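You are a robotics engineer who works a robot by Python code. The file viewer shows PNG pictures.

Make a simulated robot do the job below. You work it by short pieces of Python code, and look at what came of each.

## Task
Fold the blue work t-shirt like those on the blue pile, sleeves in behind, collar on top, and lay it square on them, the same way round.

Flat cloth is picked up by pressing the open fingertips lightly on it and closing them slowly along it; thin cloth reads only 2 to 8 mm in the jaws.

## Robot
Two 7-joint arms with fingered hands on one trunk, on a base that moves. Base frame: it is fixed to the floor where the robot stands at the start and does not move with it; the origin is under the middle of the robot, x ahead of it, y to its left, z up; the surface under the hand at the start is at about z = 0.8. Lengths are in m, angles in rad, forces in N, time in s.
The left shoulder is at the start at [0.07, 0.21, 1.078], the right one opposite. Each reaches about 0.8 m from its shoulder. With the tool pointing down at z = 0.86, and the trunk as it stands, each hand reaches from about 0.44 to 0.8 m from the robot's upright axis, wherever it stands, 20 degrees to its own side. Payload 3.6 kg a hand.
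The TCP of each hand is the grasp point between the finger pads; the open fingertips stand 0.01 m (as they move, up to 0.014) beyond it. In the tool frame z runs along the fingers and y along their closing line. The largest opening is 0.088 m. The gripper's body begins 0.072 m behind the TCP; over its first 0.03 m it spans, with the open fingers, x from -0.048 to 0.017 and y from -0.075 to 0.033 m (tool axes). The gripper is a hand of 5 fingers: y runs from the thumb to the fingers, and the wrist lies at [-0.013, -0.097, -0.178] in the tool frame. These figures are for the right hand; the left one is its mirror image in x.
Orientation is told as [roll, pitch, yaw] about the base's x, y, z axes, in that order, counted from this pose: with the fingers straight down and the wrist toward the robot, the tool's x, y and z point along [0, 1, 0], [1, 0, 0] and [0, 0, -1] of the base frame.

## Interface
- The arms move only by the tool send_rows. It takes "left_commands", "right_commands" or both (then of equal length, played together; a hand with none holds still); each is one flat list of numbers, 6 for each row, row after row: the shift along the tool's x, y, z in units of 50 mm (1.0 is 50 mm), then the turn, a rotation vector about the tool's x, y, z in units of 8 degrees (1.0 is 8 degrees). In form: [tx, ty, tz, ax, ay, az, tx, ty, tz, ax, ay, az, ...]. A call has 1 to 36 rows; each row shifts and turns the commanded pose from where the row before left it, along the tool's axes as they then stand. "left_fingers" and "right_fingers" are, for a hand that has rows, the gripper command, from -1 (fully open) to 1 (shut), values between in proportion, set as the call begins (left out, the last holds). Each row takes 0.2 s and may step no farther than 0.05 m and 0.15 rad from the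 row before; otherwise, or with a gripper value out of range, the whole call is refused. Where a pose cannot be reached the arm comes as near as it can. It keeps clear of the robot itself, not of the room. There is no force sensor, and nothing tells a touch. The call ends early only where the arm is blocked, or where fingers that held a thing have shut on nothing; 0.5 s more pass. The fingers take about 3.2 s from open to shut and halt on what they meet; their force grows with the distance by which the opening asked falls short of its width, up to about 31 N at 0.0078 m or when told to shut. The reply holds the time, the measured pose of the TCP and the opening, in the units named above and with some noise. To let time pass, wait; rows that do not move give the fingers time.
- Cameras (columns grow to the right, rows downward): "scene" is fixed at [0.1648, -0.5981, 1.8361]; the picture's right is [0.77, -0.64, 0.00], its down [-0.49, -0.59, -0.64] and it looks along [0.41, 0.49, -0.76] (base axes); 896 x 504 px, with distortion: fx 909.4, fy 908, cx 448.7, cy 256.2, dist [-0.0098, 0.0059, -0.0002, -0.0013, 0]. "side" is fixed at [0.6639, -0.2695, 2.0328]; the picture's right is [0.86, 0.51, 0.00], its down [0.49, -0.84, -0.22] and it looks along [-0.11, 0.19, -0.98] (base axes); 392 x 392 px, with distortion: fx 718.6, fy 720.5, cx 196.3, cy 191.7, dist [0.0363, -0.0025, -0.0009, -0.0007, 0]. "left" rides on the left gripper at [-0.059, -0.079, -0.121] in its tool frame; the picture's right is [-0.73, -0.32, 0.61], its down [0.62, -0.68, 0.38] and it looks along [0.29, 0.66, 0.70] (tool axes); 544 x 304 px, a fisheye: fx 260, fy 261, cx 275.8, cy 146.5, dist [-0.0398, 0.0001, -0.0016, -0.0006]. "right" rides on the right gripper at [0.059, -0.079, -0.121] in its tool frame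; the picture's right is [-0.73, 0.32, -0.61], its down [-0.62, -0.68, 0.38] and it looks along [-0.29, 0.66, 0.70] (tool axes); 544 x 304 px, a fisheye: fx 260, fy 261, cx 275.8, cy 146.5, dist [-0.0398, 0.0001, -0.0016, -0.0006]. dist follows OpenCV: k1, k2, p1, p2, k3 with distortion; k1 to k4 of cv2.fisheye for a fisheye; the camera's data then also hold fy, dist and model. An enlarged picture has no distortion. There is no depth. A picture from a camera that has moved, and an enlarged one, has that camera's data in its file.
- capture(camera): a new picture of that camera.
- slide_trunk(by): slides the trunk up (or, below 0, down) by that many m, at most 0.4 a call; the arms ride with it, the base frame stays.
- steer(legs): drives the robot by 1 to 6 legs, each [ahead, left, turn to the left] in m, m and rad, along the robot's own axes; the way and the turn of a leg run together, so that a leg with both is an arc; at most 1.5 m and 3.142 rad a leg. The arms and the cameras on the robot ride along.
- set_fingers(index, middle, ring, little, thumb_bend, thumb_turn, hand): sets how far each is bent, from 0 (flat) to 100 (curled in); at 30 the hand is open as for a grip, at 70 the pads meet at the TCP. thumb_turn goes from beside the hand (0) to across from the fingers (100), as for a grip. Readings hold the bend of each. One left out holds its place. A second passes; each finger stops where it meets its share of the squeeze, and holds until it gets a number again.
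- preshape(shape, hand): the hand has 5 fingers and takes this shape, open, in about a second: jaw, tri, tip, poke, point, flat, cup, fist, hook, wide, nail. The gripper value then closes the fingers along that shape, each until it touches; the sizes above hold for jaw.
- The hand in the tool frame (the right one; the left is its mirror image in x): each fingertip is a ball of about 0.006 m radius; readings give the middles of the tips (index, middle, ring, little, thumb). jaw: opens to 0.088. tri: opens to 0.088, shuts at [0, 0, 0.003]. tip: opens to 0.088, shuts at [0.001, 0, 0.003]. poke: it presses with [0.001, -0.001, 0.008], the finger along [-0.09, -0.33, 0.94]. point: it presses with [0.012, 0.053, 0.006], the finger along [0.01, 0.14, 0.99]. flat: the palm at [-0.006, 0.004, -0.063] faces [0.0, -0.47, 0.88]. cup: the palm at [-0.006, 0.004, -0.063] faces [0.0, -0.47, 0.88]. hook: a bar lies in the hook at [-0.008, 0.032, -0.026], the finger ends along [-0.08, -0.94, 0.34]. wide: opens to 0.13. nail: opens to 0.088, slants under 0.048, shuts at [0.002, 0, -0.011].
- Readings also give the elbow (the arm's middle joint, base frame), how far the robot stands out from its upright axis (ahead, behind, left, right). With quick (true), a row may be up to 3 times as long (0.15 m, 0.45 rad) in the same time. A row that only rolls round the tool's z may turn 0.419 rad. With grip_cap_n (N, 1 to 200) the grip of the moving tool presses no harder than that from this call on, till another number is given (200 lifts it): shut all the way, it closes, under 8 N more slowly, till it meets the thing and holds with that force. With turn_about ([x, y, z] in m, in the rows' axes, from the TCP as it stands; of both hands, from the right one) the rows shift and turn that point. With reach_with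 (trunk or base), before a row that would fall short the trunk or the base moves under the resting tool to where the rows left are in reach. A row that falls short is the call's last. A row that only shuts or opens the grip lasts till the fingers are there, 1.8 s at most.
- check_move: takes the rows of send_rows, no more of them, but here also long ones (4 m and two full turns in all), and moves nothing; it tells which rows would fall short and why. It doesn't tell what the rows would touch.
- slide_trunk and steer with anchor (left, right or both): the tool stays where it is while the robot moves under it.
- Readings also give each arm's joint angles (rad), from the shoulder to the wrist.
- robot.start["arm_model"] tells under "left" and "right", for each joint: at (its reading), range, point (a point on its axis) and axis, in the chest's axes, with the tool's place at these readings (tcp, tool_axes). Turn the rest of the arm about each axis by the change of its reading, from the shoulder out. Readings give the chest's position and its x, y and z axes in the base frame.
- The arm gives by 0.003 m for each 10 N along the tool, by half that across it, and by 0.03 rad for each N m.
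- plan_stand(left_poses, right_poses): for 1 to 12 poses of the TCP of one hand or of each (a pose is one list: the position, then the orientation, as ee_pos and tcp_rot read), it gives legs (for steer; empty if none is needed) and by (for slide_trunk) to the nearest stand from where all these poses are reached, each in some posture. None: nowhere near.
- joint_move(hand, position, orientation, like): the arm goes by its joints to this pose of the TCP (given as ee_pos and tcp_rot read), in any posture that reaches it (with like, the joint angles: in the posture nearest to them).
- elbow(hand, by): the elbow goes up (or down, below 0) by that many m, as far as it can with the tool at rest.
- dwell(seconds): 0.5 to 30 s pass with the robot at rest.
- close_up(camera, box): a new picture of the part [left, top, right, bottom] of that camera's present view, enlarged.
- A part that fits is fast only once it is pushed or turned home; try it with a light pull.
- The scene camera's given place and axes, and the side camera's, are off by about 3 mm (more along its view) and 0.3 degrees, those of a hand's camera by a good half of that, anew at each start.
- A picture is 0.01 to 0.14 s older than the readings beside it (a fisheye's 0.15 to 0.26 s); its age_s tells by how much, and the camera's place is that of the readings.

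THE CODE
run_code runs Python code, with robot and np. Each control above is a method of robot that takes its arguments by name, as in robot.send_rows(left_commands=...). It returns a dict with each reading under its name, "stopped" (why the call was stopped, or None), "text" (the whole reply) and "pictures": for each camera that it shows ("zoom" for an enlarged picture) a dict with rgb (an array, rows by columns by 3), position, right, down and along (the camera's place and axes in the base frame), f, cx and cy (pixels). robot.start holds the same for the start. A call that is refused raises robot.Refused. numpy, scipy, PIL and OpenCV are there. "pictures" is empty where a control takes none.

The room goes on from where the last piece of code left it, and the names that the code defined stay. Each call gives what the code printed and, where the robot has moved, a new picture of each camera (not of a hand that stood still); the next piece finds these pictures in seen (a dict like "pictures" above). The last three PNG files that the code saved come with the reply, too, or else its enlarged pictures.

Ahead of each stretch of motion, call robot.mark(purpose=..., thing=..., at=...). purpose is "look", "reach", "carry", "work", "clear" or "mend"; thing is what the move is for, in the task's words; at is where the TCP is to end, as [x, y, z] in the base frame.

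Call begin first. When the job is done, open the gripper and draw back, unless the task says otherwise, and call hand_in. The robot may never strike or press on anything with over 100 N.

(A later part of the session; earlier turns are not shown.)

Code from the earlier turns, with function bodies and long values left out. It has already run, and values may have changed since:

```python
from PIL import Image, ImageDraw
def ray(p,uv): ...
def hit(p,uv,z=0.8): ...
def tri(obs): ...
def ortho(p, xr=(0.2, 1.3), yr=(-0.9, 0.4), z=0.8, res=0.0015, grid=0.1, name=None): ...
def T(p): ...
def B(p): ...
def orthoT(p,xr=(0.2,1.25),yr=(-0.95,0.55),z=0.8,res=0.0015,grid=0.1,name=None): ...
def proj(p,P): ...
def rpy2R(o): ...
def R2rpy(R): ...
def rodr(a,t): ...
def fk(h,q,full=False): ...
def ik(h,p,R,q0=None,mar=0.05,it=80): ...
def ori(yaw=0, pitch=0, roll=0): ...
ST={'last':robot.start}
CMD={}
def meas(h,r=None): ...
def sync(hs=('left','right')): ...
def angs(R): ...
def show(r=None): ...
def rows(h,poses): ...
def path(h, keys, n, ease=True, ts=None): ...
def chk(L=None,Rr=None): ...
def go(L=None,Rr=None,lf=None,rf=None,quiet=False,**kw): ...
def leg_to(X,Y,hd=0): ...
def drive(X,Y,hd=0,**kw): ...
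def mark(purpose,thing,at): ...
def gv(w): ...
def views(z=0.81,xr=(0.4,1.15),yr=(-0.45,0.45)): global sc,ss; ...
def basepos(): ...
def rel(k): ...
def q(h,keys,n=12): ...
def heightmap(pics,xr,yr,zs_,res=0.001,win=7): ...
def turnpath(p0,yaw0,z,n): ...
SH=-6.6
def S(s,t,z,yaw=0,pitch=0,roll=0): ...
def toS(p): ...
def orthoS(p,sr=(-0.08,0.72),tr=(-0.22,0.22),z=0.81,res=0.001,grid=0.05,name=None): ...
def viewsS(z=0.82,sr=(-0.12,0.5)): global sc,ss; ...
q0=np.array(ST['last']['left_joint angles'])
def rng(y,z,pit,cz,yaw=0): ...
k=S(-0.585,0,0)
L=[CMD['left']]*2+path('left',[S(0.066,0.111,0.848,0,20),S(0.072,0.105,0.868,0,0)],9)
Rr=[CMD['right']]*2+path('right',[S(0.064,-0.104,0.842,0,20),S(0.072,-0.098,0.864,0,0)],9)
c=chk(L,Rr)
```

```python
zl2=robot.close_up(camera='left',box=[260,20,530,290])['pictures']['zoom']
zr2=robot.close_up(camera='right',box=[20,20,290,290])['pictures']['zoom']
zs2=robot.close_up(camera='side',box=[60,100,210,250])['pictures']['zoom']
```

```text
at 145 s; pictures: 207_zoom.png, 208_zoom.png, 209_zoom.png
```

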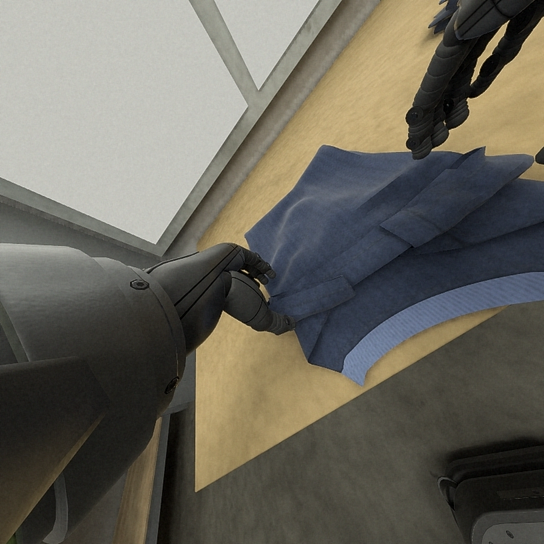

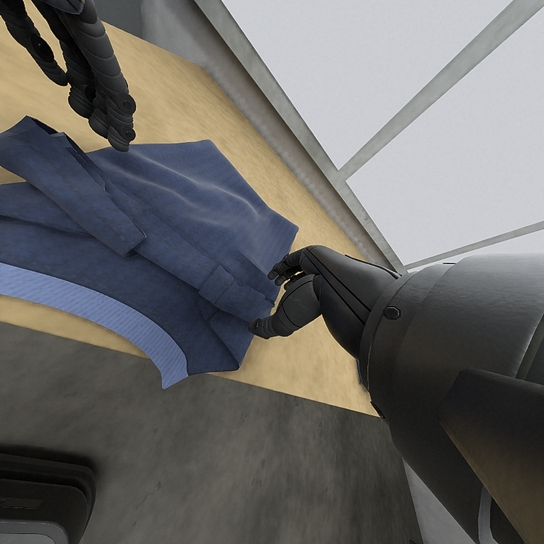

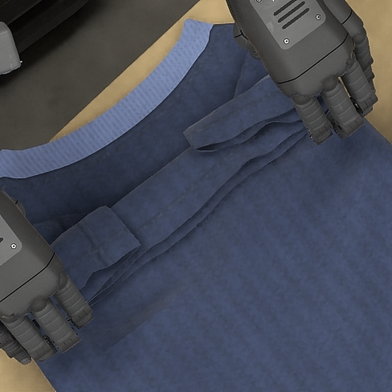

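```python
for k,o in dict(Lflap_tip=[(zl2,(343,273)),(zr2,(146,237)),(zs2,(193,148))],Lflap_roll=[(zl2,(355,295)),(zr2,(124,255)),(zs2,(184,132))],Rflap_tip=[(zl2,(405,205)),(zr2,(220,264)),(zs2,(140,243))],Rflap_roll=[(zl2,(380,225)),(zr2,(198,290)),(zs2,(105,206))],Rcorner=[(zl2,(484,147)),(zr2,(276,305))],foldR=[(zl2,(323,145)),(zr2,(298,228))],foldL=[(zl2,(245,235)),(zr2,(207,139))],collarL=[(zl2,(361,385)),(zs2,(189,19))]).items():
    X,e=tri(o); X=T(X); print(k,toS(X).round(4),X[2].round(4),np.round(e,4))
```

```text
Lflap_tip [0.0557 0.0314] 0.8459 [0.002  0.0019 0.0014]
Lflap_roll [0.0374 0.0361] 0.8253 [0.0011 0.001  0.0009]
Rflap_tip [ 0.078  -0.0379] 0.8532 [0.0124 0.0065 0.0106]
Rflap_roll [ 0.0544 -0.031 ] 0.8524 [0.0188 0.0167 0.0051]
Rcorner [ 0.0825 -0.1275] 0.84 [0.0008 0.0008]
foldR [ 0.2944 -0.11  ] 0.8486 [0.0013 0.0013]
foldL [0.2593 0.1224] 0.8544 [0.0018 0.0018]
collarL [-0.0313  0.0896] 0.7998 [0.0014 0.0014]
at 145 s; pictures: none, as the robot has not moved
```

```python
L=path('left',[S(0.076,0.09,0.839,0,-10),S(0.02,0.088,0.836,0,-10),S(-0.035,0.088,0.833,0,-10)],15,ts=[0.3,0.65,1])
Rr=path('right',[S(0.078,-0.08,0.837,0,-10),S(0.02,-0.078,0.834,0,-10),S(-0.035,-0.078,0.831,0,-10)],15,ts=[0.3,0.65,1])
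c=chk(L,Rr)
if 'every row' in c['text']:
    mark('mend','curled hem of the blue work t-shirt',S(-0.035,0.088,0.833)[:3])
    r=go(L,Rr); viewsS()
```

```text
every row is in reach
left fingertips at the last pose, as now bent (base frame): [[0.367, 0.03, 0.825], [0.373, 0.043, 0.825], [0.379, 0.055, 0.828], [0.384, 0.066, 0.838], [0.308, 0.058, 0.837]]
right fingertips at the last pose, as now bent (base frame): [[0.311, -0.116, 0.822], [0.306, -0.129, 0.821], [0.301, -0.142, 0.825], [0.3, -0.156, 0.835], [0.246, -0.096, 0.835]]
t 148.5 stopped None base [-0.2399  0.1058] hd -6.36 chest z 1.159
  left [0.3167 0.1312 0.8336] [ -6.5 -10.   -0.1] w 0.0565 err [-0.7 -0.3  0.6] q [1.667, 0.447, -2.131, 1.658, 1.068, -0.93, 1.485] elb [0.15 0.39 1.17]
  right [ 0.2973 -0.0334  0.8311] [-6.6 -9.9  0.1] w 0.0531 err [-1.   0.1  0.1] q [1.677, 0.419, -2.154, 1.649, 1.072, -0.916, 1.51] elb [ 0.08 -0.24  1.17]
at 149 s; pictures: scene, right, left, side, a.png, b.png
```

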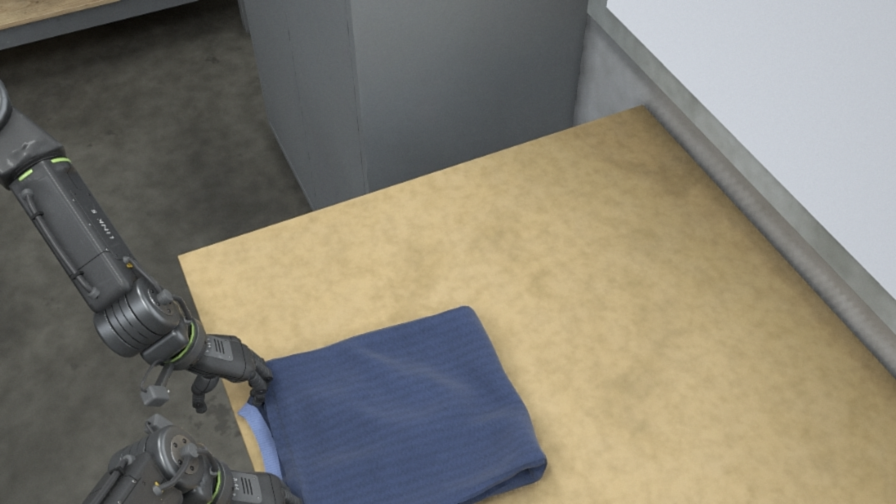

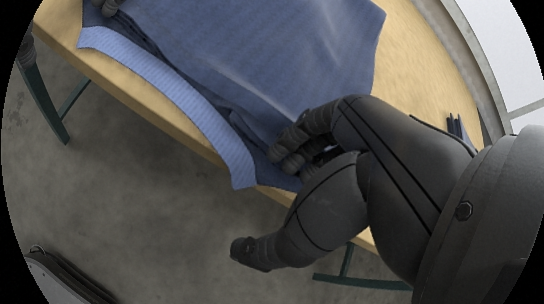

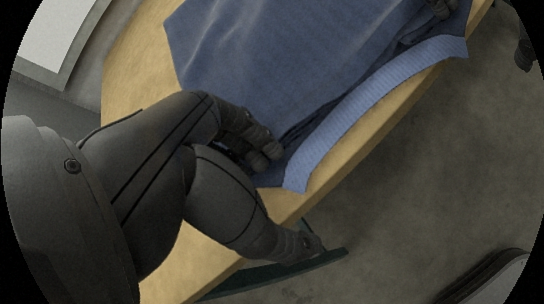

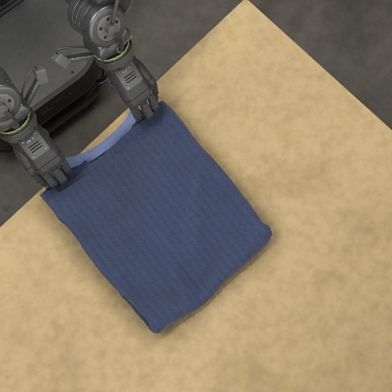

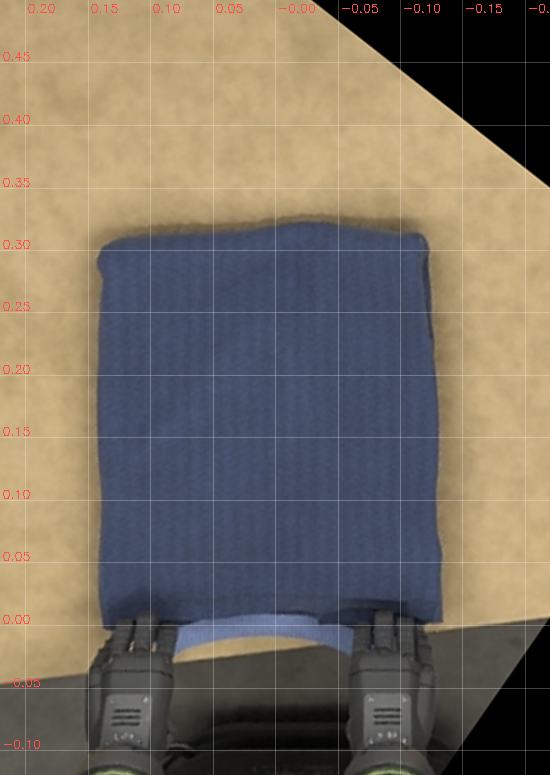

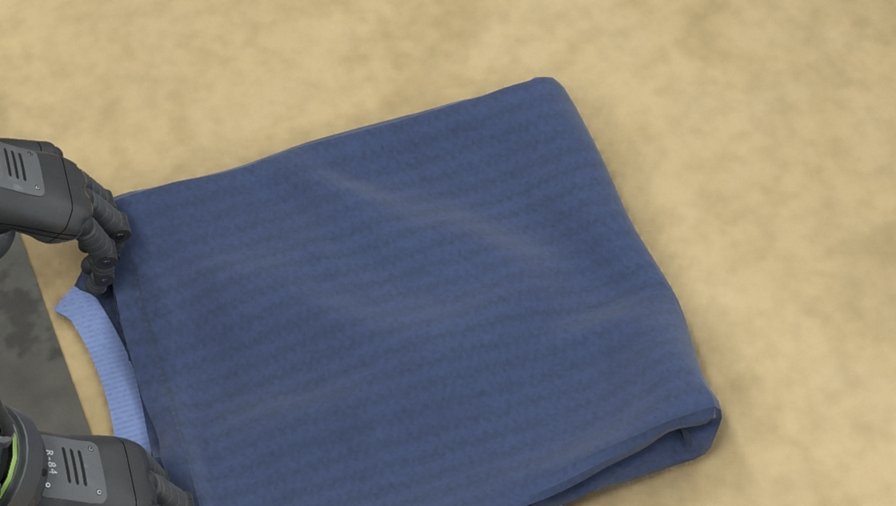

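```python
L=path('left',[S(-0.028,0.09,0.855,0,-8),S(0.04,0.096,0.868,0,-3),S(0.086,0.10,0.855),S(0.09,0.10,0.817)],13)
Rr=path('right',[S(-0.028,-0.08,0.853,0,-8),S(0.04,-0.09,0.866,0,-3),S(0.086,-0.095,0.853),S(0.09,-0.095,0.8165)],13)
sv=dict(CMD); CMD['left']=L[-1]; CMD['right']=Rr[-1]
L2=path('left',[[0.352,0.148,0.817,0,0,0]],10); R2=path('right',[[0.352,-0.047,0.8165,0,0,0]],10)
CMD.update(sv)
c=chk(L+L2,Rr+R2)
if 'every row' in c['text']:
    mark('reach','folded blue work t-shirt',S(0.09,0.10,0.817)[:3])
    r=go(L,Rr,lf=gv(0.024),rf=gv(0.024))
```

```text
every row is in reach
left fingertips at the last pose, as now bent (base frame): [[0.408, 0.04, 0.815], [0.412, 0.053, 0.815], [0.416, 0.067, 0.818], [0.418, 0.078, 0.828], [0.344, 0.062, 0.815]]
right fingertips at the last pose, as now bent (base frame): [[0.361, -0.139, 0.814], [0.357, -0.153, 0.813], [0.354, -0.167, 0.817], [0.352, -0.18, 0.827], [0.293, -0.127, 0.815]]
t 152.0 stopped None base [-0.2399  0.1058] hd -6.36 chest z 1.1585
  left [0.442  0.129  0.8196] [-6.5  0.1 -0.1] w 0.0244 err [-0.9  0.   2.6] q [1.536, 0.284, -2.11, 1.11, 1.091, -0.702, 1.248] elb [0.16 0.34 1.13]
  right [ 0.4199 -0.065   0.8184] [-6.6  0.2  0. ] w 0.0232 err [-0.6 -0.3  1.9] q [1.541, 0.272, -2.128, 1.105, 1.093, -0.696, 1.26] elb [ 0.1  -0.2   1.13]
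at 152 s; pictures: scene, right, left, side
```

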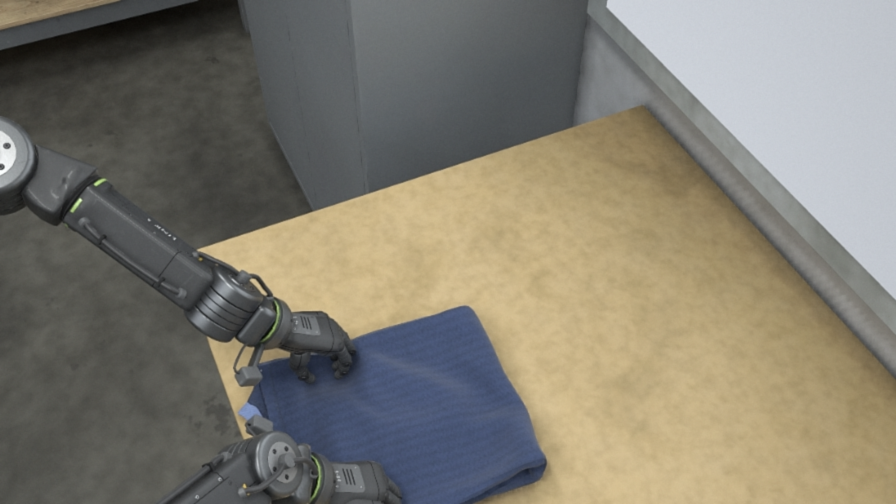

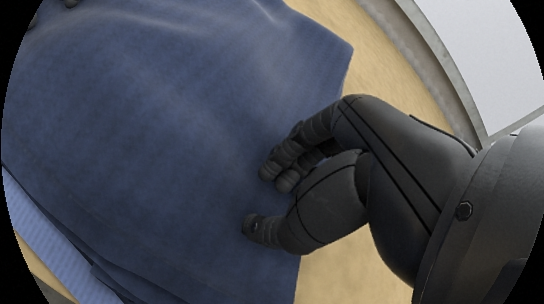

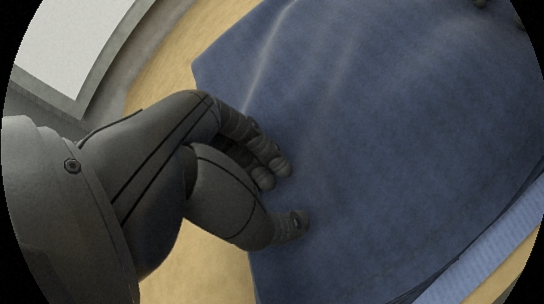

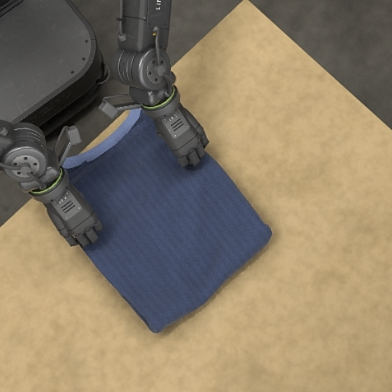

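```python
mark('carry','folded blue work t-shirt, collar end over the table edge',[0.352,0.148,0.817])
r=go(L2,R2)
orthoT(robot.capture(camera='side')['pictures']['side'],xr=(0.18,0.7),yr=(-0.18,0.28),z=0.82,res=0.0008,grid=0.05,name='a.png')
zl2=robot.close_up(camera='left',box=[250,120,540,304])['pictures']['zoom']; Image.fromarray(zl2['rgb']).save('b.png')
za=robot.close_up(camera='scene',box=[130,300,520,504])['pictures']['zoom']; Image.fromarray(za['rgb']).save('c.png')
```

```text
t 155.0 stopped None base [-0.2399  0.1058] hd -6.36 chest z 1.158
  left [0.3519 0.1477 0.8193] [-0.1  0.1  0. ] w 0.0252 err [-0.1 -0.3  2.3] q [1.62, 0.447, -2.162, 1.623, 0.799, -0.951, 1.731] elb [0.15 0.39 1.16]
  right [ 0.3516 -0.0473  0.8182] [-0.2  0.3 -0.2] w 0.0258 err [-0.4 -0.3  1.7] q [1.611, 0.41, -2.166, 1.506, 0.85, -0.757, 1.484] elb [ 0.08 -0.24  1.15]
at 155 s; pictures: scene, right, left, side, a.png, b.png, c.png
```

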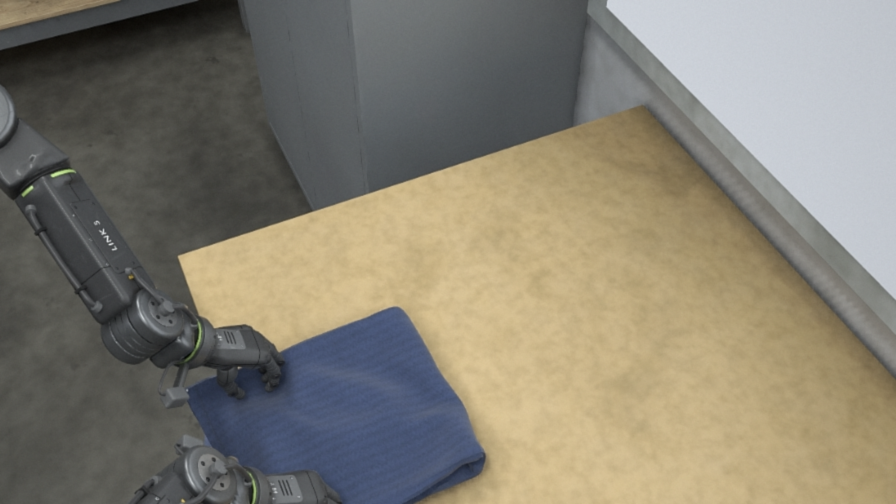

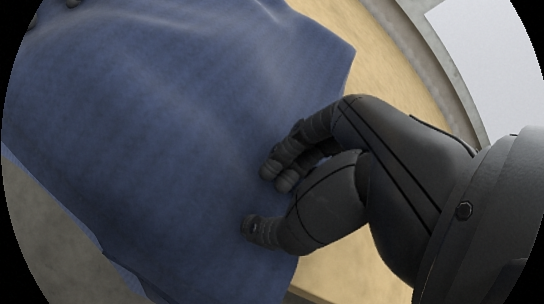

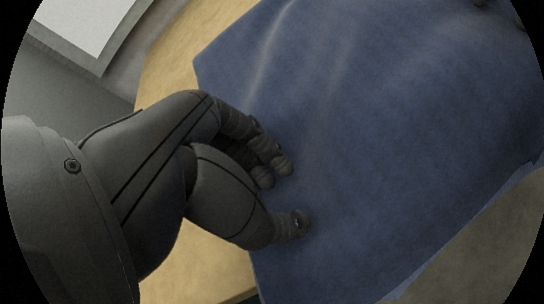

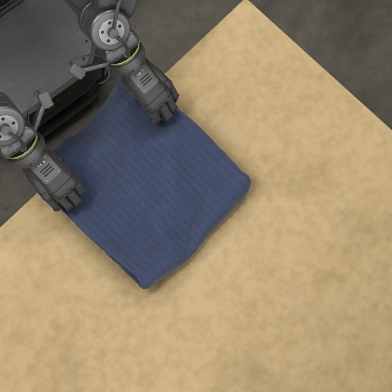

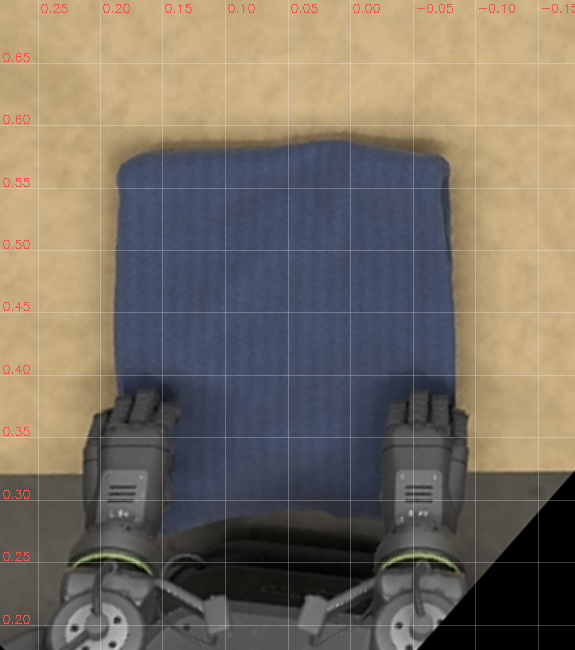

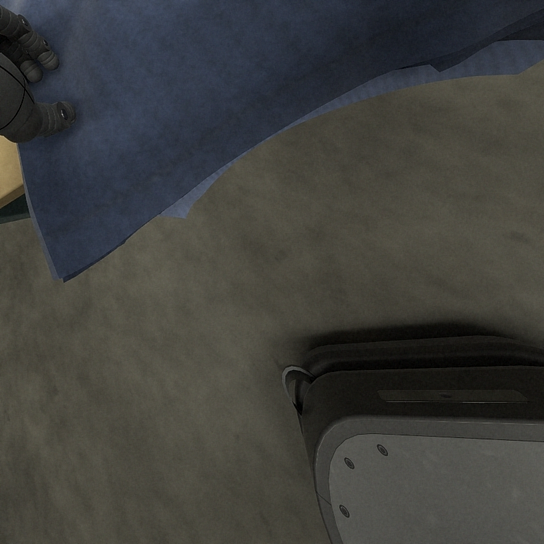

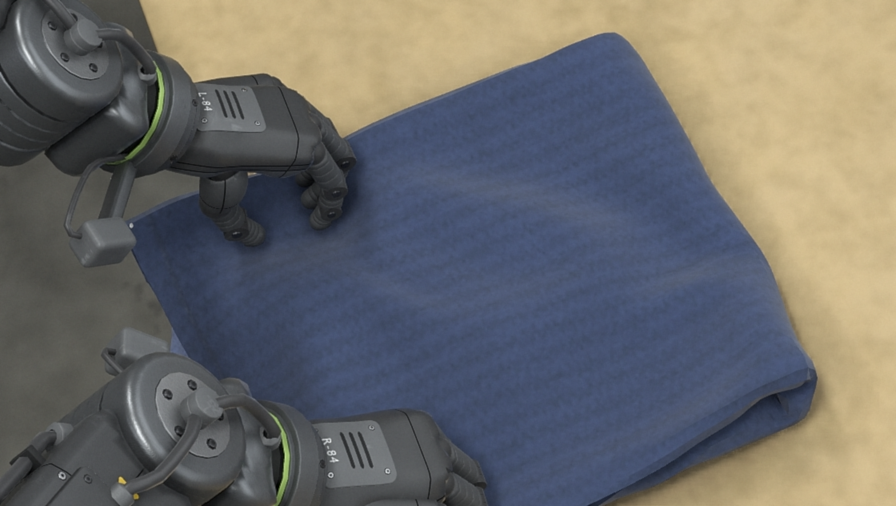

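```python
def q2(KL,KR,n,ts=None):
    L=path('left',KL,n,ts=ts); Rr=path('right',KR,n,ts=ts)
    r=robot.check_move(left_commands=rows('left',L),right_commands=rows('right',Rr)); t=r['text'].split('\n'); print(' | '.join(x for x in t if 'fingertips' not in x)); return L,Rr
def both(K,yl,yr,yawl=0,yawr=0):
    return [[k[0],yl,k[1],yawl,k[2],0] for k in K],[[k[0],yr,k[1],yawr,k[2],0] for k in K]
for pit in (50,58):
  for yw in (0,10):
    K=[(0.352,0.85,8),(0.33,0.885,40),(0.26,0.865,pit),(0.235,0.815,pit),(0.295,0.81,pit)]
    print(pit,yw); q2(*both(K,0.15,-0.05,-yw,yw-6),26)
```

```text
50 0
every row is in reach
50 10
every row is in reach
58 0
every row is in reach
58 10
every row is in reach
at 155 s; pictures: scene, side
```

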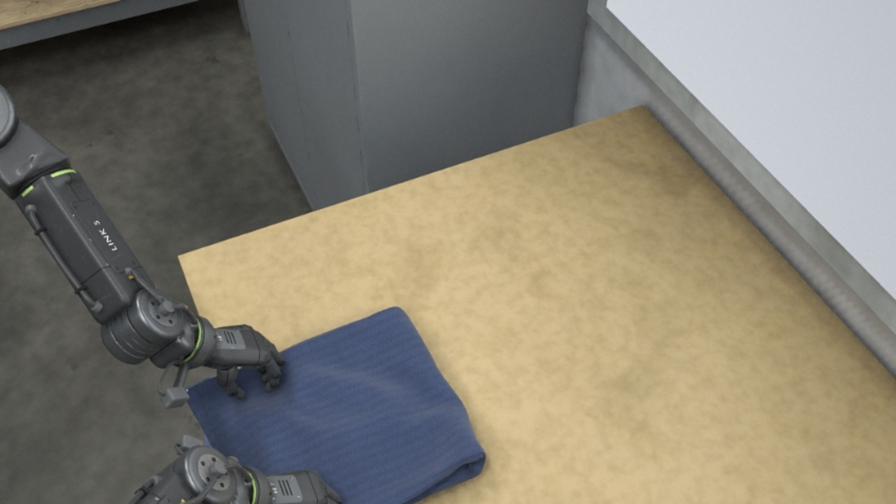

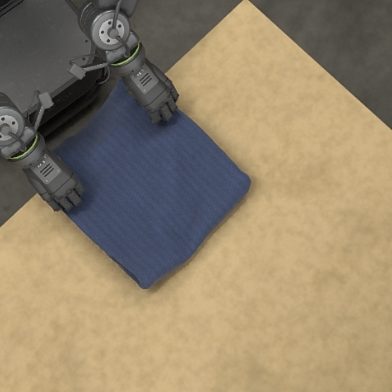

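```python
K=[(0.352,0.85,8),(0.33,0.887,40),(0.262,0.872,58),(0.228,0.815,58)]
L,Rr=q2(*both(K,0.152,-0.05,0,0),20)
mark('reach','collar end of the folded blue work t-shirt',[0.295,0.152,0.81])
r=go(L,Rr,lf=gv(0.08),rf=gv(0.08))
zl2=robot.close_up(camera='left',box=[240,40,500,300])['pictures']['zoom']
zr2=robot.close_up(camera='right',box=[50,40,310,300])['pictures']['zoom']
zs2=robot.close_up(camera='side',box=[10,50,190,230])['pictures']['zoom']
```

```text
every row is in reach
t 160.8 stopped None base [-0.2399  0.1058] hd -6.36 chest z 1.1593
  left [0.2269 0.1516 0.816 ] [-0.2 57.8 -0.1] w 0.0795 err [-1.1 -0.4  1. ] q [0.073, 0.49, -1.035, 1.887, -1.388, -1.176, 1.691] elb [-0.1   0.43  0.88]
  right [ 0.2263 -0.0507  0.8154] [ 0.1 58.3  0. ] w 0.0812 err [-1.7 -0.7  0.4] q [0.632, 0.731, -1.653, 1.881, -1.152, -1.323, 1.995] elb [-0.07 -0.31  0.96]
at 161 s; pictures: scene, right, left, side, 231_zoom.png, 232_zoom.png, 233_zoom.png
```

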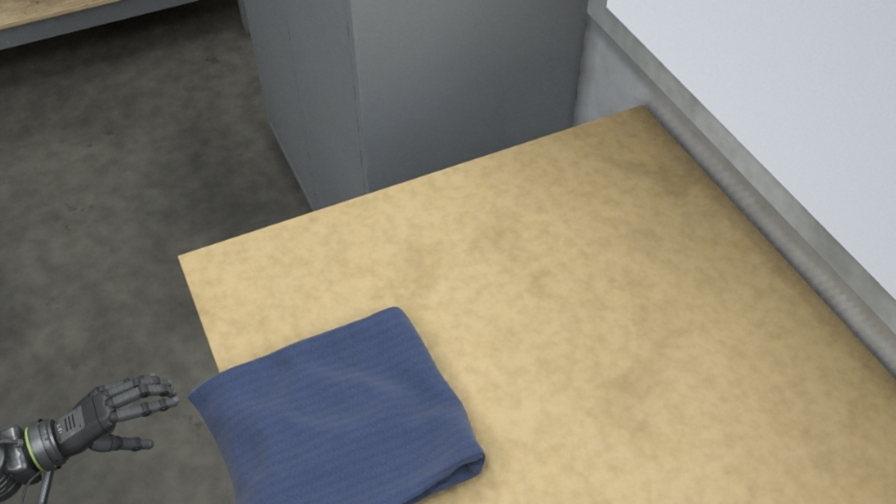

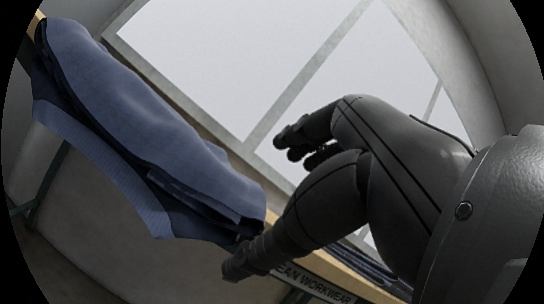

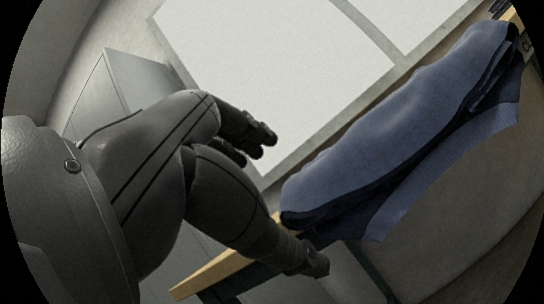

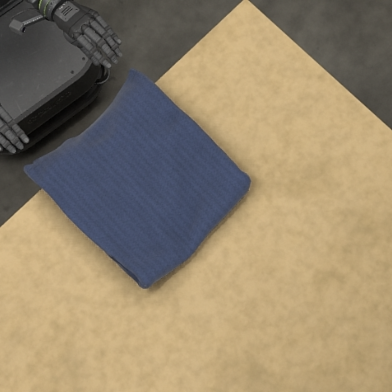

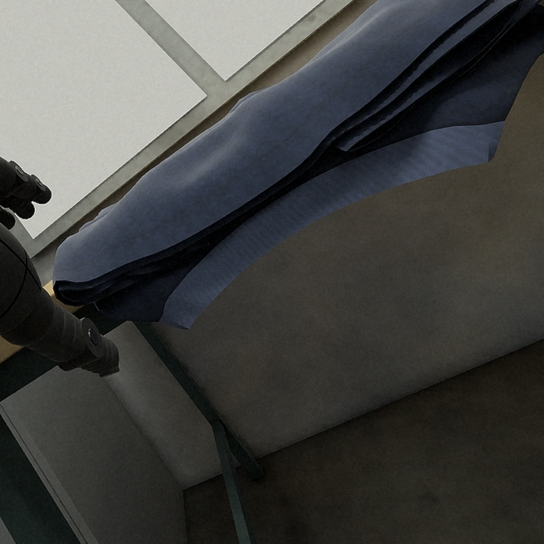

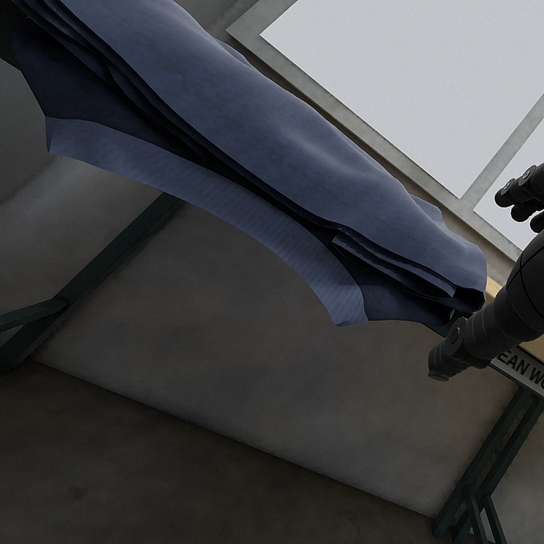

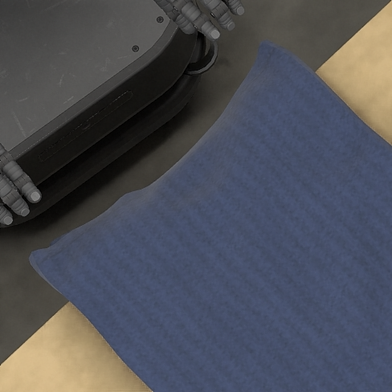

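```python
for k,o in dict(tipL=[(zl2,(187,329)),(zr2,(49,152))],tipR=[(zl2,(492,162)),(zr2,(336,326))],baseL=[(zl2,(158,321)),(zr2,(45,117))],baseR=[(zl2,(503,122)),(zr2,(367,321))],hemL=[(zl2,(55,288)),(zs2,(262,42))],hemR=[(zr2,(484,300)),(zs2,(30,255))],shL=[(zl2,(97,309)),(seen['right'],(30,47))],flapR=[(zl2,(342,150)),(zr2,(334,238))]).items():
    X,e=tri(o); print(k,T(X).round(4),np.round(e,4))
def hitX(p,uv,X):
    d=T(ray(p,uv)[0]); o=T(p['position']); return (o+d*(X-o[0])/d[0]).round(4)
for X in (0.27,0.28,0.29): print(X,'shL',hitX(zl2,(97,309),X),hitX(zl2,(125,320),X),'shR',hitX(zr2,(420,322),X),hitX(zr2,(445,335),X))
```

```text
tipL [0.2849 0.1331 0.7348] [0.0012 0.0012]
tipR [ 0.2678 -0.0174  0.7376] [0.0008 0.0008]
baseL [0.2868 0.1451 0.7465] [0.0016 0.0016]
baseR [ 0.2665 -0.0291  0.7488] [0.0012 0.0012]
hemL [0.2672 0.1807 0.8039] [0. 0.]
hemR [ 0.2645 -0.0797  0.7945] [0.0005 0.0005]
shL [0.2542 0.1608 0.7807] [0.0004 0.0004]
flapR [0.2749 0.014  0.7739] [0.0006 0.0006]
0.27 shL [0.27   0.1671 0.7782] [0.27   0.1566 0.7638] shR [ 0.27   -0.0563  0.7613] [ 0.27   -0.0749  0.7628]
0.28 shL [0.28   0.171  0.7763] [0.28   0.1601 0.7612] shR [ 0.28   -0.0597  0.7586] [ 0.28   -0.0793  0.7602]
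0.29 shL [0.29   0.175  0.7745] [0.29   0.1635 0.7586] shR [ 0.29   -0.0631  0.756 ] [ 0.29   -0.0837  0.7576]
at 161 s; pictures: none, as the robot has not moved
```

```python
PT=72; yt=np.array([np.cos(np.radians(PT)),np.sin(np.radians(PT))])
def tcp_from_thumb(X,Z,half): return (X+half*yt[0],Z+half*yt[1],PT)
K=[(0.235,0.79,68),tcp_from_thumb(0.255,0.733,0.05),tcp_from_thumb(0.297,0.737,0.05)]
print(K)
L,Rr=q2(*both(K,0.157,-0.055,0,0),11)
```

```text
[(0.235, 0.79, 68), (np.float64(0.2704508497187474), np.float64(0.7805528258147577), 72), (np.float64(0.31245084971874737), np.float64(0.7845528258147577), 72)]
every row is in reach
at 161 s; pictures: scene, side
```

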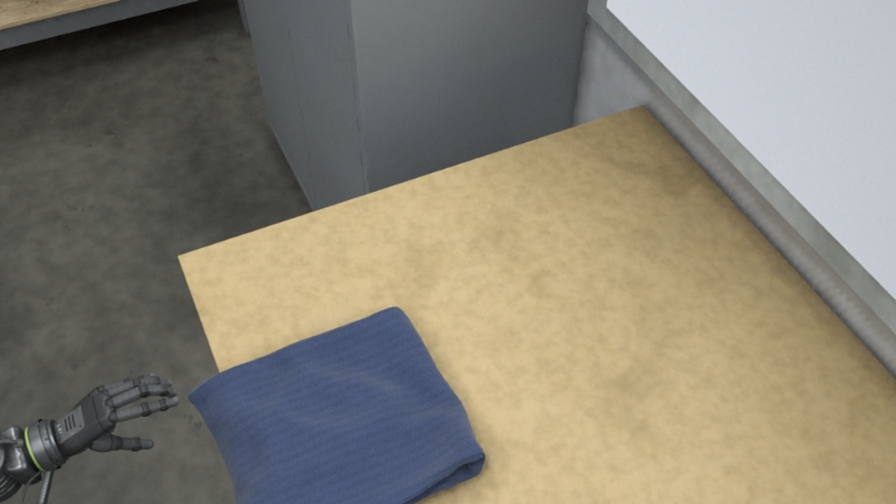

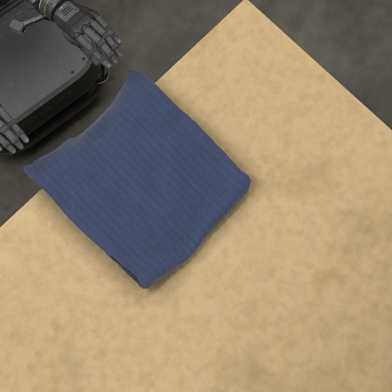

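```python
K=[(0.235,0.792,68),tcp_from_thumb(0.255,0.736,0.05),tcp_from_thumb(0.297,0.741,0.05)]
L,Rr=q2(*both(K,0.159,-0.055,0,0),11)
r=go(L,Rr,lf=-1,rf=-1)
zl2=robot.close_up(camera='left',box=[220,110,410,300])['pictures']['zoom']
zr2=robot.close_up(camera='right',box=[140,110,330,300])['pictures']['zoom']
za=robot.close_up(camera='scene',box=[60,330,300,504])['pictures']['zoom']
```

```text
every row is in reach
t 163.7 stopped None base [-0.2399  0.1058] hd -6.36 chest z 1.1591
  left [0.3113 0.1587 0.7889] [-0.1 72.1  0.2] w 0.0829 err [-1.1 -0.3  0.3] q [0.215, 0.333, -0.953, 1.365, -1.761, -1.127, 2.145] elb [-0.06  0.38  0.87]
  right [ 0.3106 -0.0555  0.7887] [ 0.2 71.8 -0.1] w 0.0879 err [-1.9 -0.5  0.1] q [0.485, 0.475, -1.325, 1.314, -1.593, -1.147, 2.342] elb [-0.07 -0.24  0.91]
at 164 s; pictures: scene, right, left, side, 239_zoom.png, 240_zoom.png, 241_zoom.png
```

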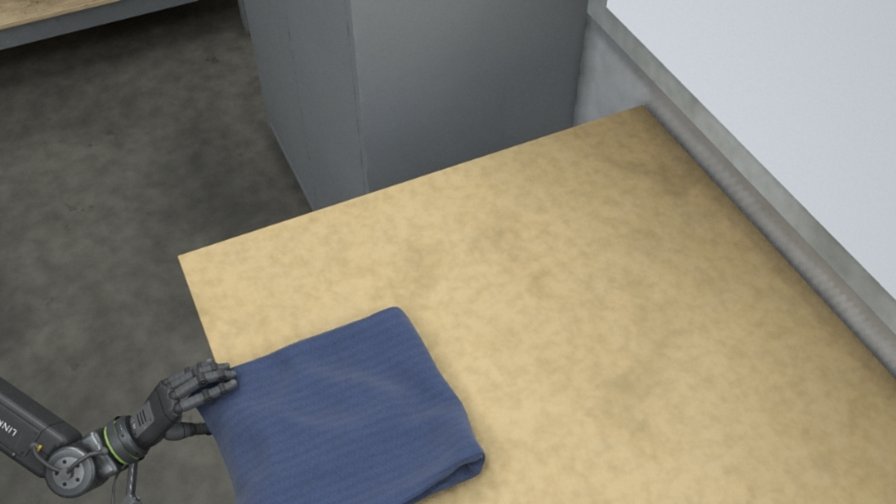

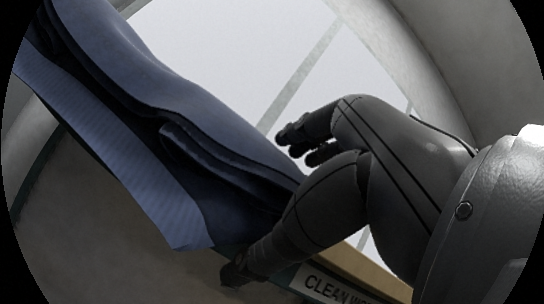

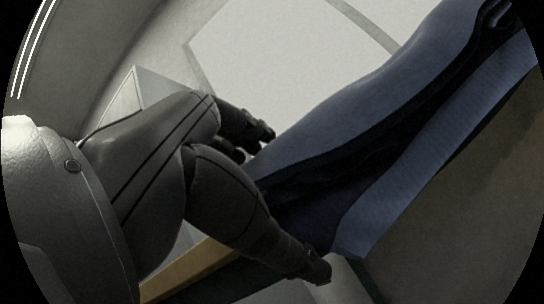

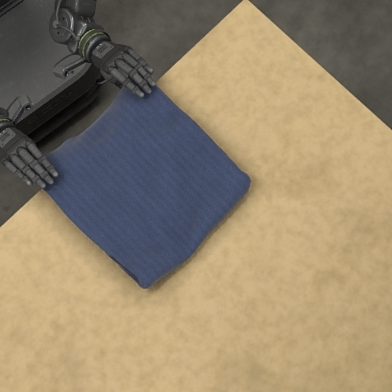

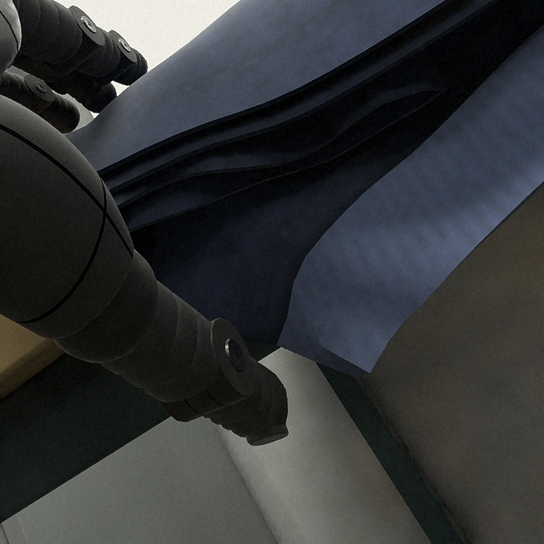

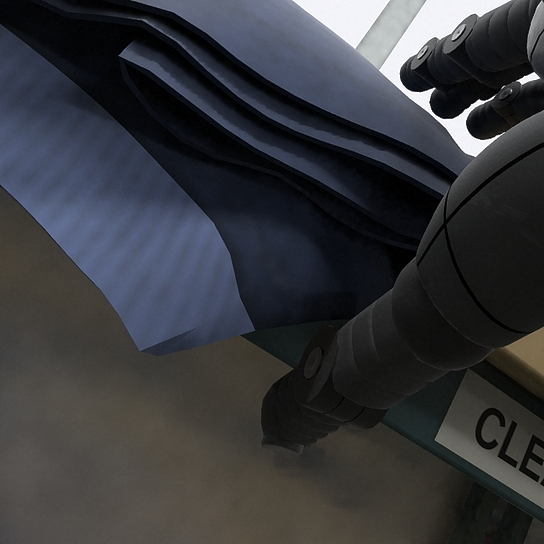

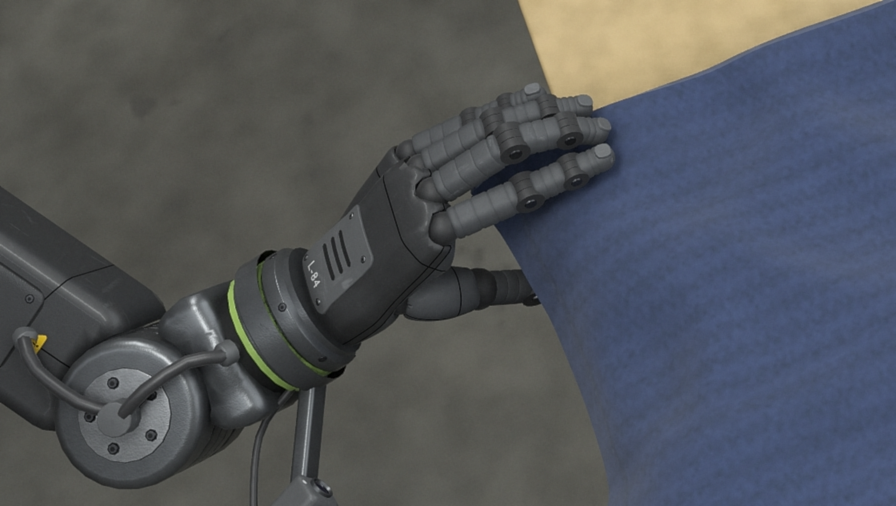

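```python
L=[];Rr=[]
for i in range(1,19):
    t=0.2*i; half=max(0.009,0.05-0.041*t/2.9); u=min(1,t/1.8); u=0.5-0.5*np.cos(np.pi*u)
    X,Z,_=tcp_from_thumb(0.297-0.001*u,0.741+0.055*u,half)
    L.append((np.array([X,0.159,Z]),ori(0,PT))); Rr.append((np.array([X,-0.055,Z]),ori(0,PT)))
print([l[0].round(3) for l in L[::3]],L[-1][0])
c=chk(L,Rr)
if 'every row' in c['text']:
    r=go(L,Rr,lf=1,rf=1); print(r['left_bend'],r['right_bend'],r['left_fingertips'],r['right_fingertips'])
    zl2=robot.close_up(camera='left',box=[220,110,410,300])['pictures']['zoom']
    zr2=robot.close_up(camera='right',box=[140,110,330,300])['pictures']['zoom']
    za=robot.close_up(camera='scene',box=[60,330,300,504])['pictures']['zoom']
```

```text
[array([0.312, 0.159, 0.788]), array([0.309, 0.159, 0.801]), array([0.305, 0.159, 0.818]), array([0.303, 0.159, 0.817]), array([0.3  , 0.159, 0.809]), array([0.299, 0.159, 0.805])] [0.29878115 0.159      0.80455951]
every row is in reach
left fingertips at the last pose, as now bent (base frame): [[0.344, 0.068, 0.852], [0.349, 0.081, 0.852], [0.35, 0.096, 0.853], [0.338, 0.112, 0.856], [0.315, 0.081, 0.757]]
right fingertips at the last pose, as now bent (base frame): [[0.291, -0.129, 0.851], [0.289, -0.143, 0.851], [0.283, -0.156, 0.852], [0.264, -0.164, 0.855], [0.259, -0.126, 0.756]]
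t 167.8 stopped None base [-0.2399  0.1058] hd -6.36 chest z 1.1592
  left [0.2976 0.1588 0.8081] [-0.3 72.6  0.6] w 0.0 err [-1.2 -0.2  3.5] q [0.176, 0.365, -0.941, 1.48, -1.745, -1.121, 2.072] elb [-0.07  0.39  0.87]
  right [ 0.2959 -0.0547  0.8053] [ 0.3 71.9 -0.1] w 0.0 err [-2.9  0.3  0.7] q [0.459, 0.527, -1.306, 1.436, -1.574, -1.143, 2.271] elb [-0.08 -0.25  0.91]
[64.0, 67.0, 71.0, 72.0, 69.0, 100.0] [68.0, 71.0, 72.0, 72.0, 67.0, 100.0] [[-0.0052, 0.0069, 0.0046], [0.0098, 0.0056, 0.0054], [0.0245, 0.0007, 0.0012], [0.0369, 0.0003, -0.01], [-0.0005, -0.0102, 0.0028]] [[0.0058, 0.0029, 0.0037], [-0.0099, 0.0028, 0.0039], [-0.0228, 0.0002, 0.0003], [-0.0356, 0.0002, -0.0103], [0.0003, -0.0128, 0.0029]]
at 168 s; pictures: scene, right, left, side, 245_zoom.png, 246_zoom.png, 247_zoom.png
```

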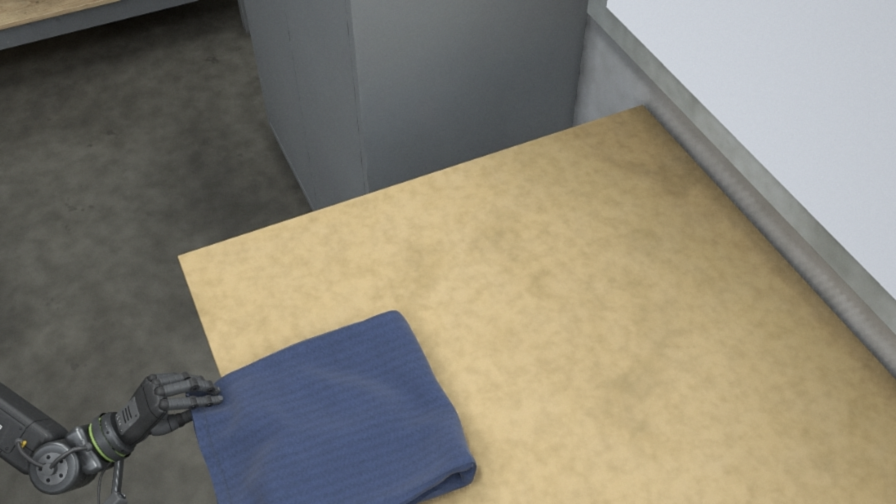

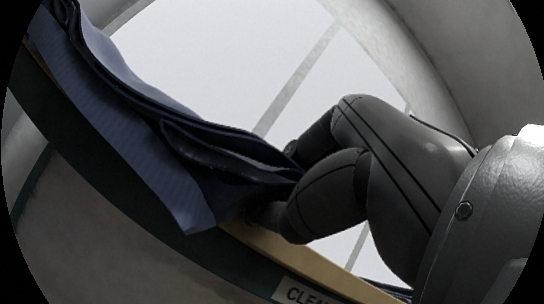

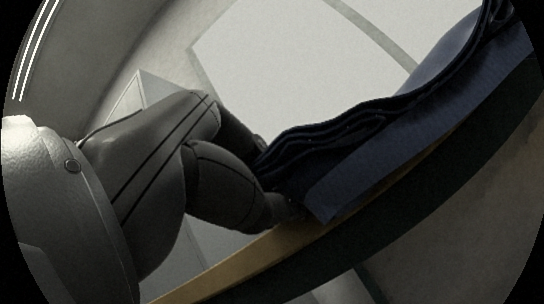

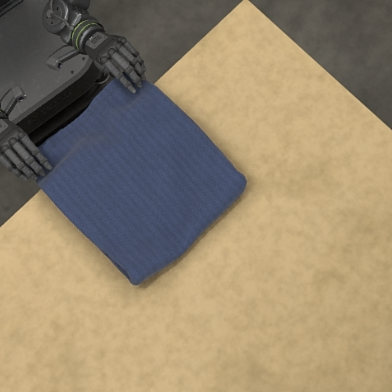

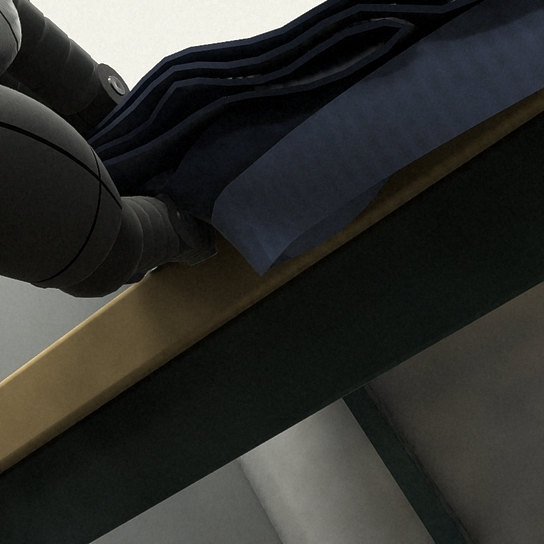

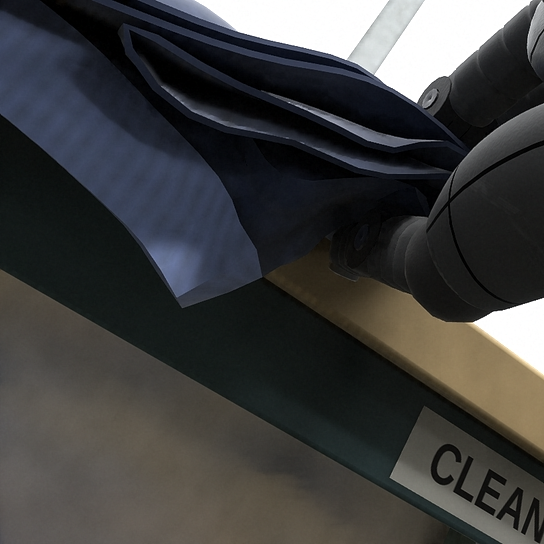

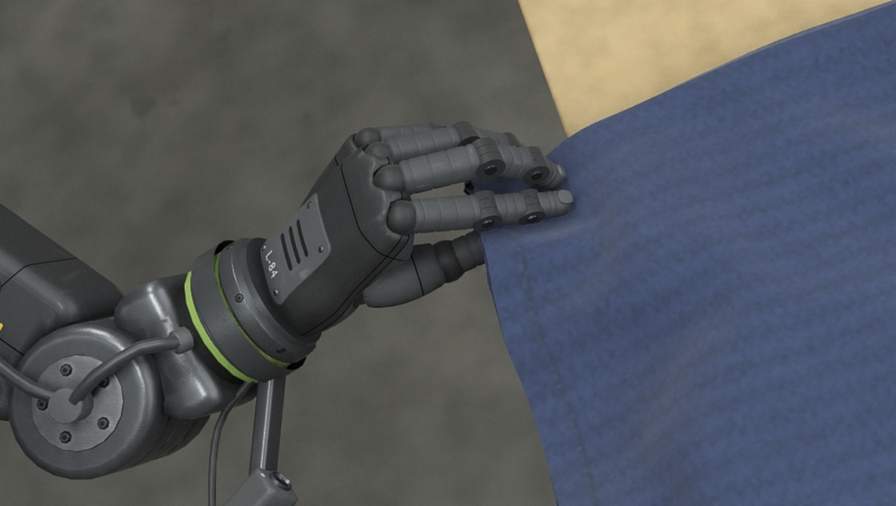

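```python
K=[(0.303,0.835,68),(0.335,0.90,56),(0.375,0.975,42)]
L,Rr=q2(*both(K,0.159,-0.055,0,0),11)
mark('carry','folded blue work t-shirt',[0.63,-0.433,0.86])
r=go(L,Rr); print(r['left_bend'],r['right_bend'])
za=robot.close_up(camera='scene',box=[130,230,520,504])['pictures']['zoom']
zl2=robot.close_up(camera='left',box=[240,60,530,304])['pictures']['zoom']
zr2=robot.close_up(camera='right',box=[20,60,310,304])['pictures']['zoom']
```

```text
every row is in reach
t 170.7 stopped None base [-0.2399  0.1058] hd -6.36 chest z 1.159
  left [0.3743 0.1588 0.9758] [ 0.2 42.1 -0.1] w 0.0 err [-0.7 -0.2  0.8] q [0.497, 0.354, -0.649, 1.998, -0.415, -1.206, 0.88] elb [0.02 0.38 0.91]
  right [ 0.3737 -0.0552  0.9754] [ 0.1 42.2 -0.1] w 0.0 err [-1.3 -0.2  0.4] q [0.904, 0.642, -1.122, 1.908, -0.169, -1.047, 1.253] elb [-0.   -0.29  1.01]
[65.0, 69.0, 73.0, 72.0, 69.0, 100.0] [69.0, 71.0, 72.0, 72.0, 67.0, 100.0]
at 171 s; pictures: scene, right, left, side, 251_zoom.png, 252_zoom.png, 253_zoom.png
```

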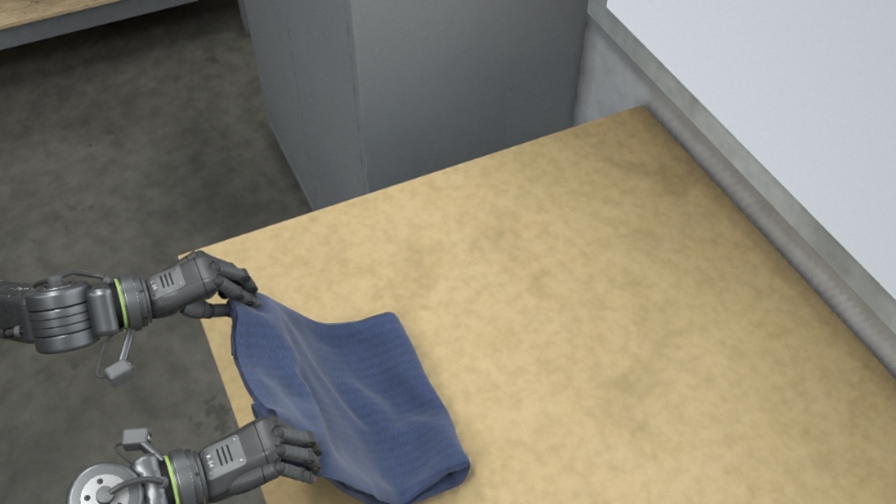

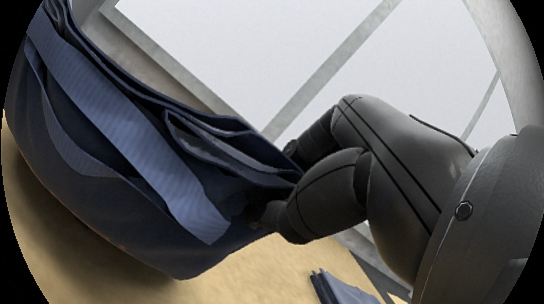

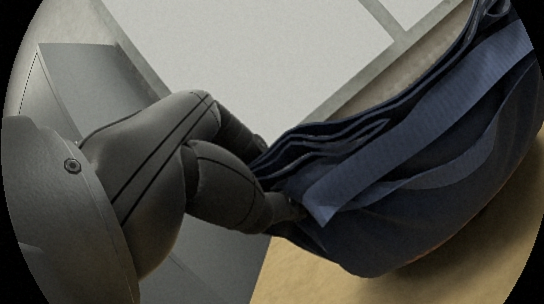

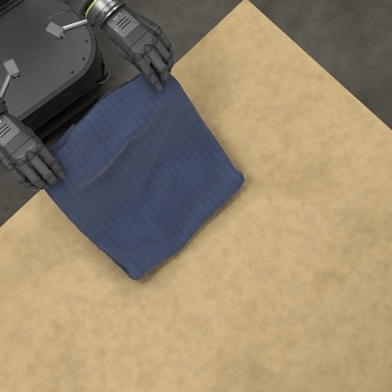

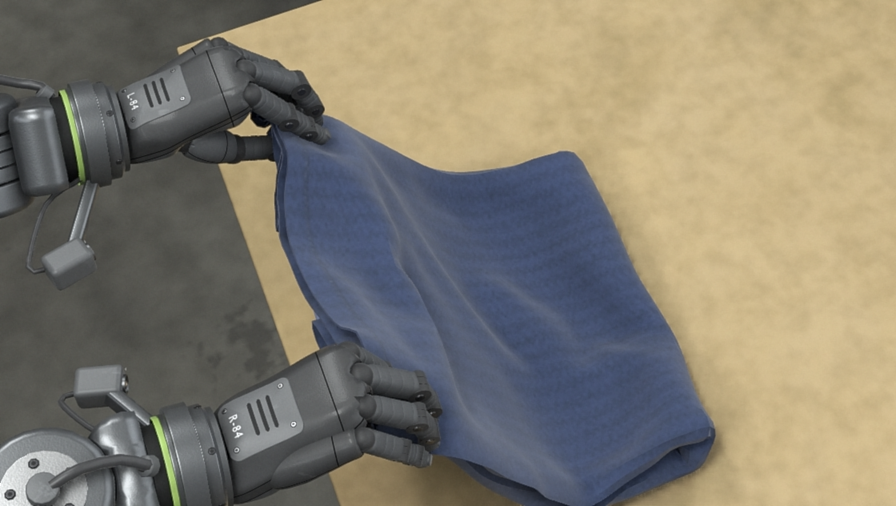

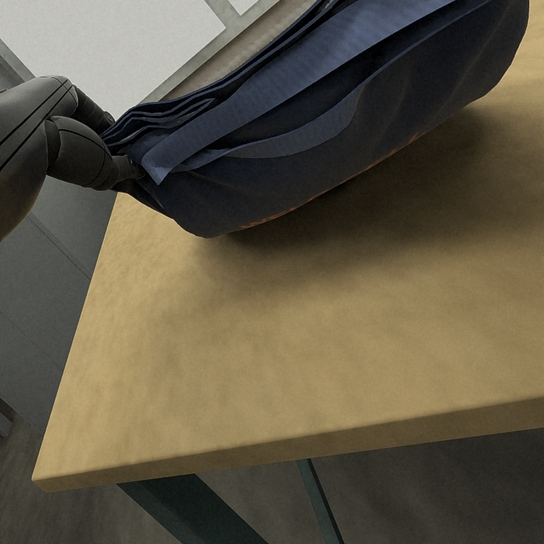

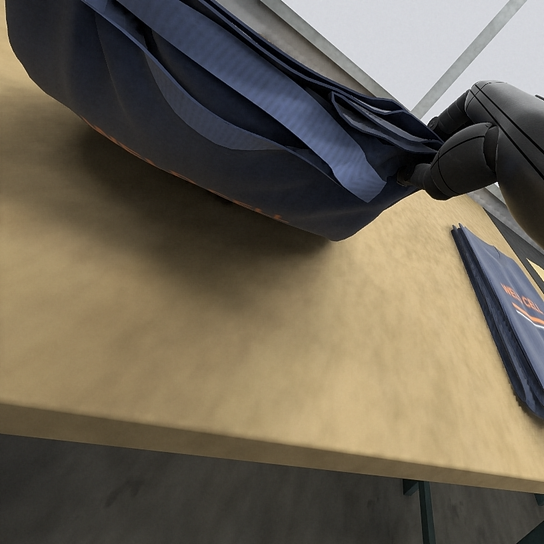

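```python
K=[(0.405,1.06,31),(0.39,1.135,22),(0.33,1.172,16),(0.25,1.178,12)]
L,Rr=q2(*both(K,0.159,-0.055,0,0),18)
```

```text
every row is in reach
at 171 s; pictures: scene, side
```

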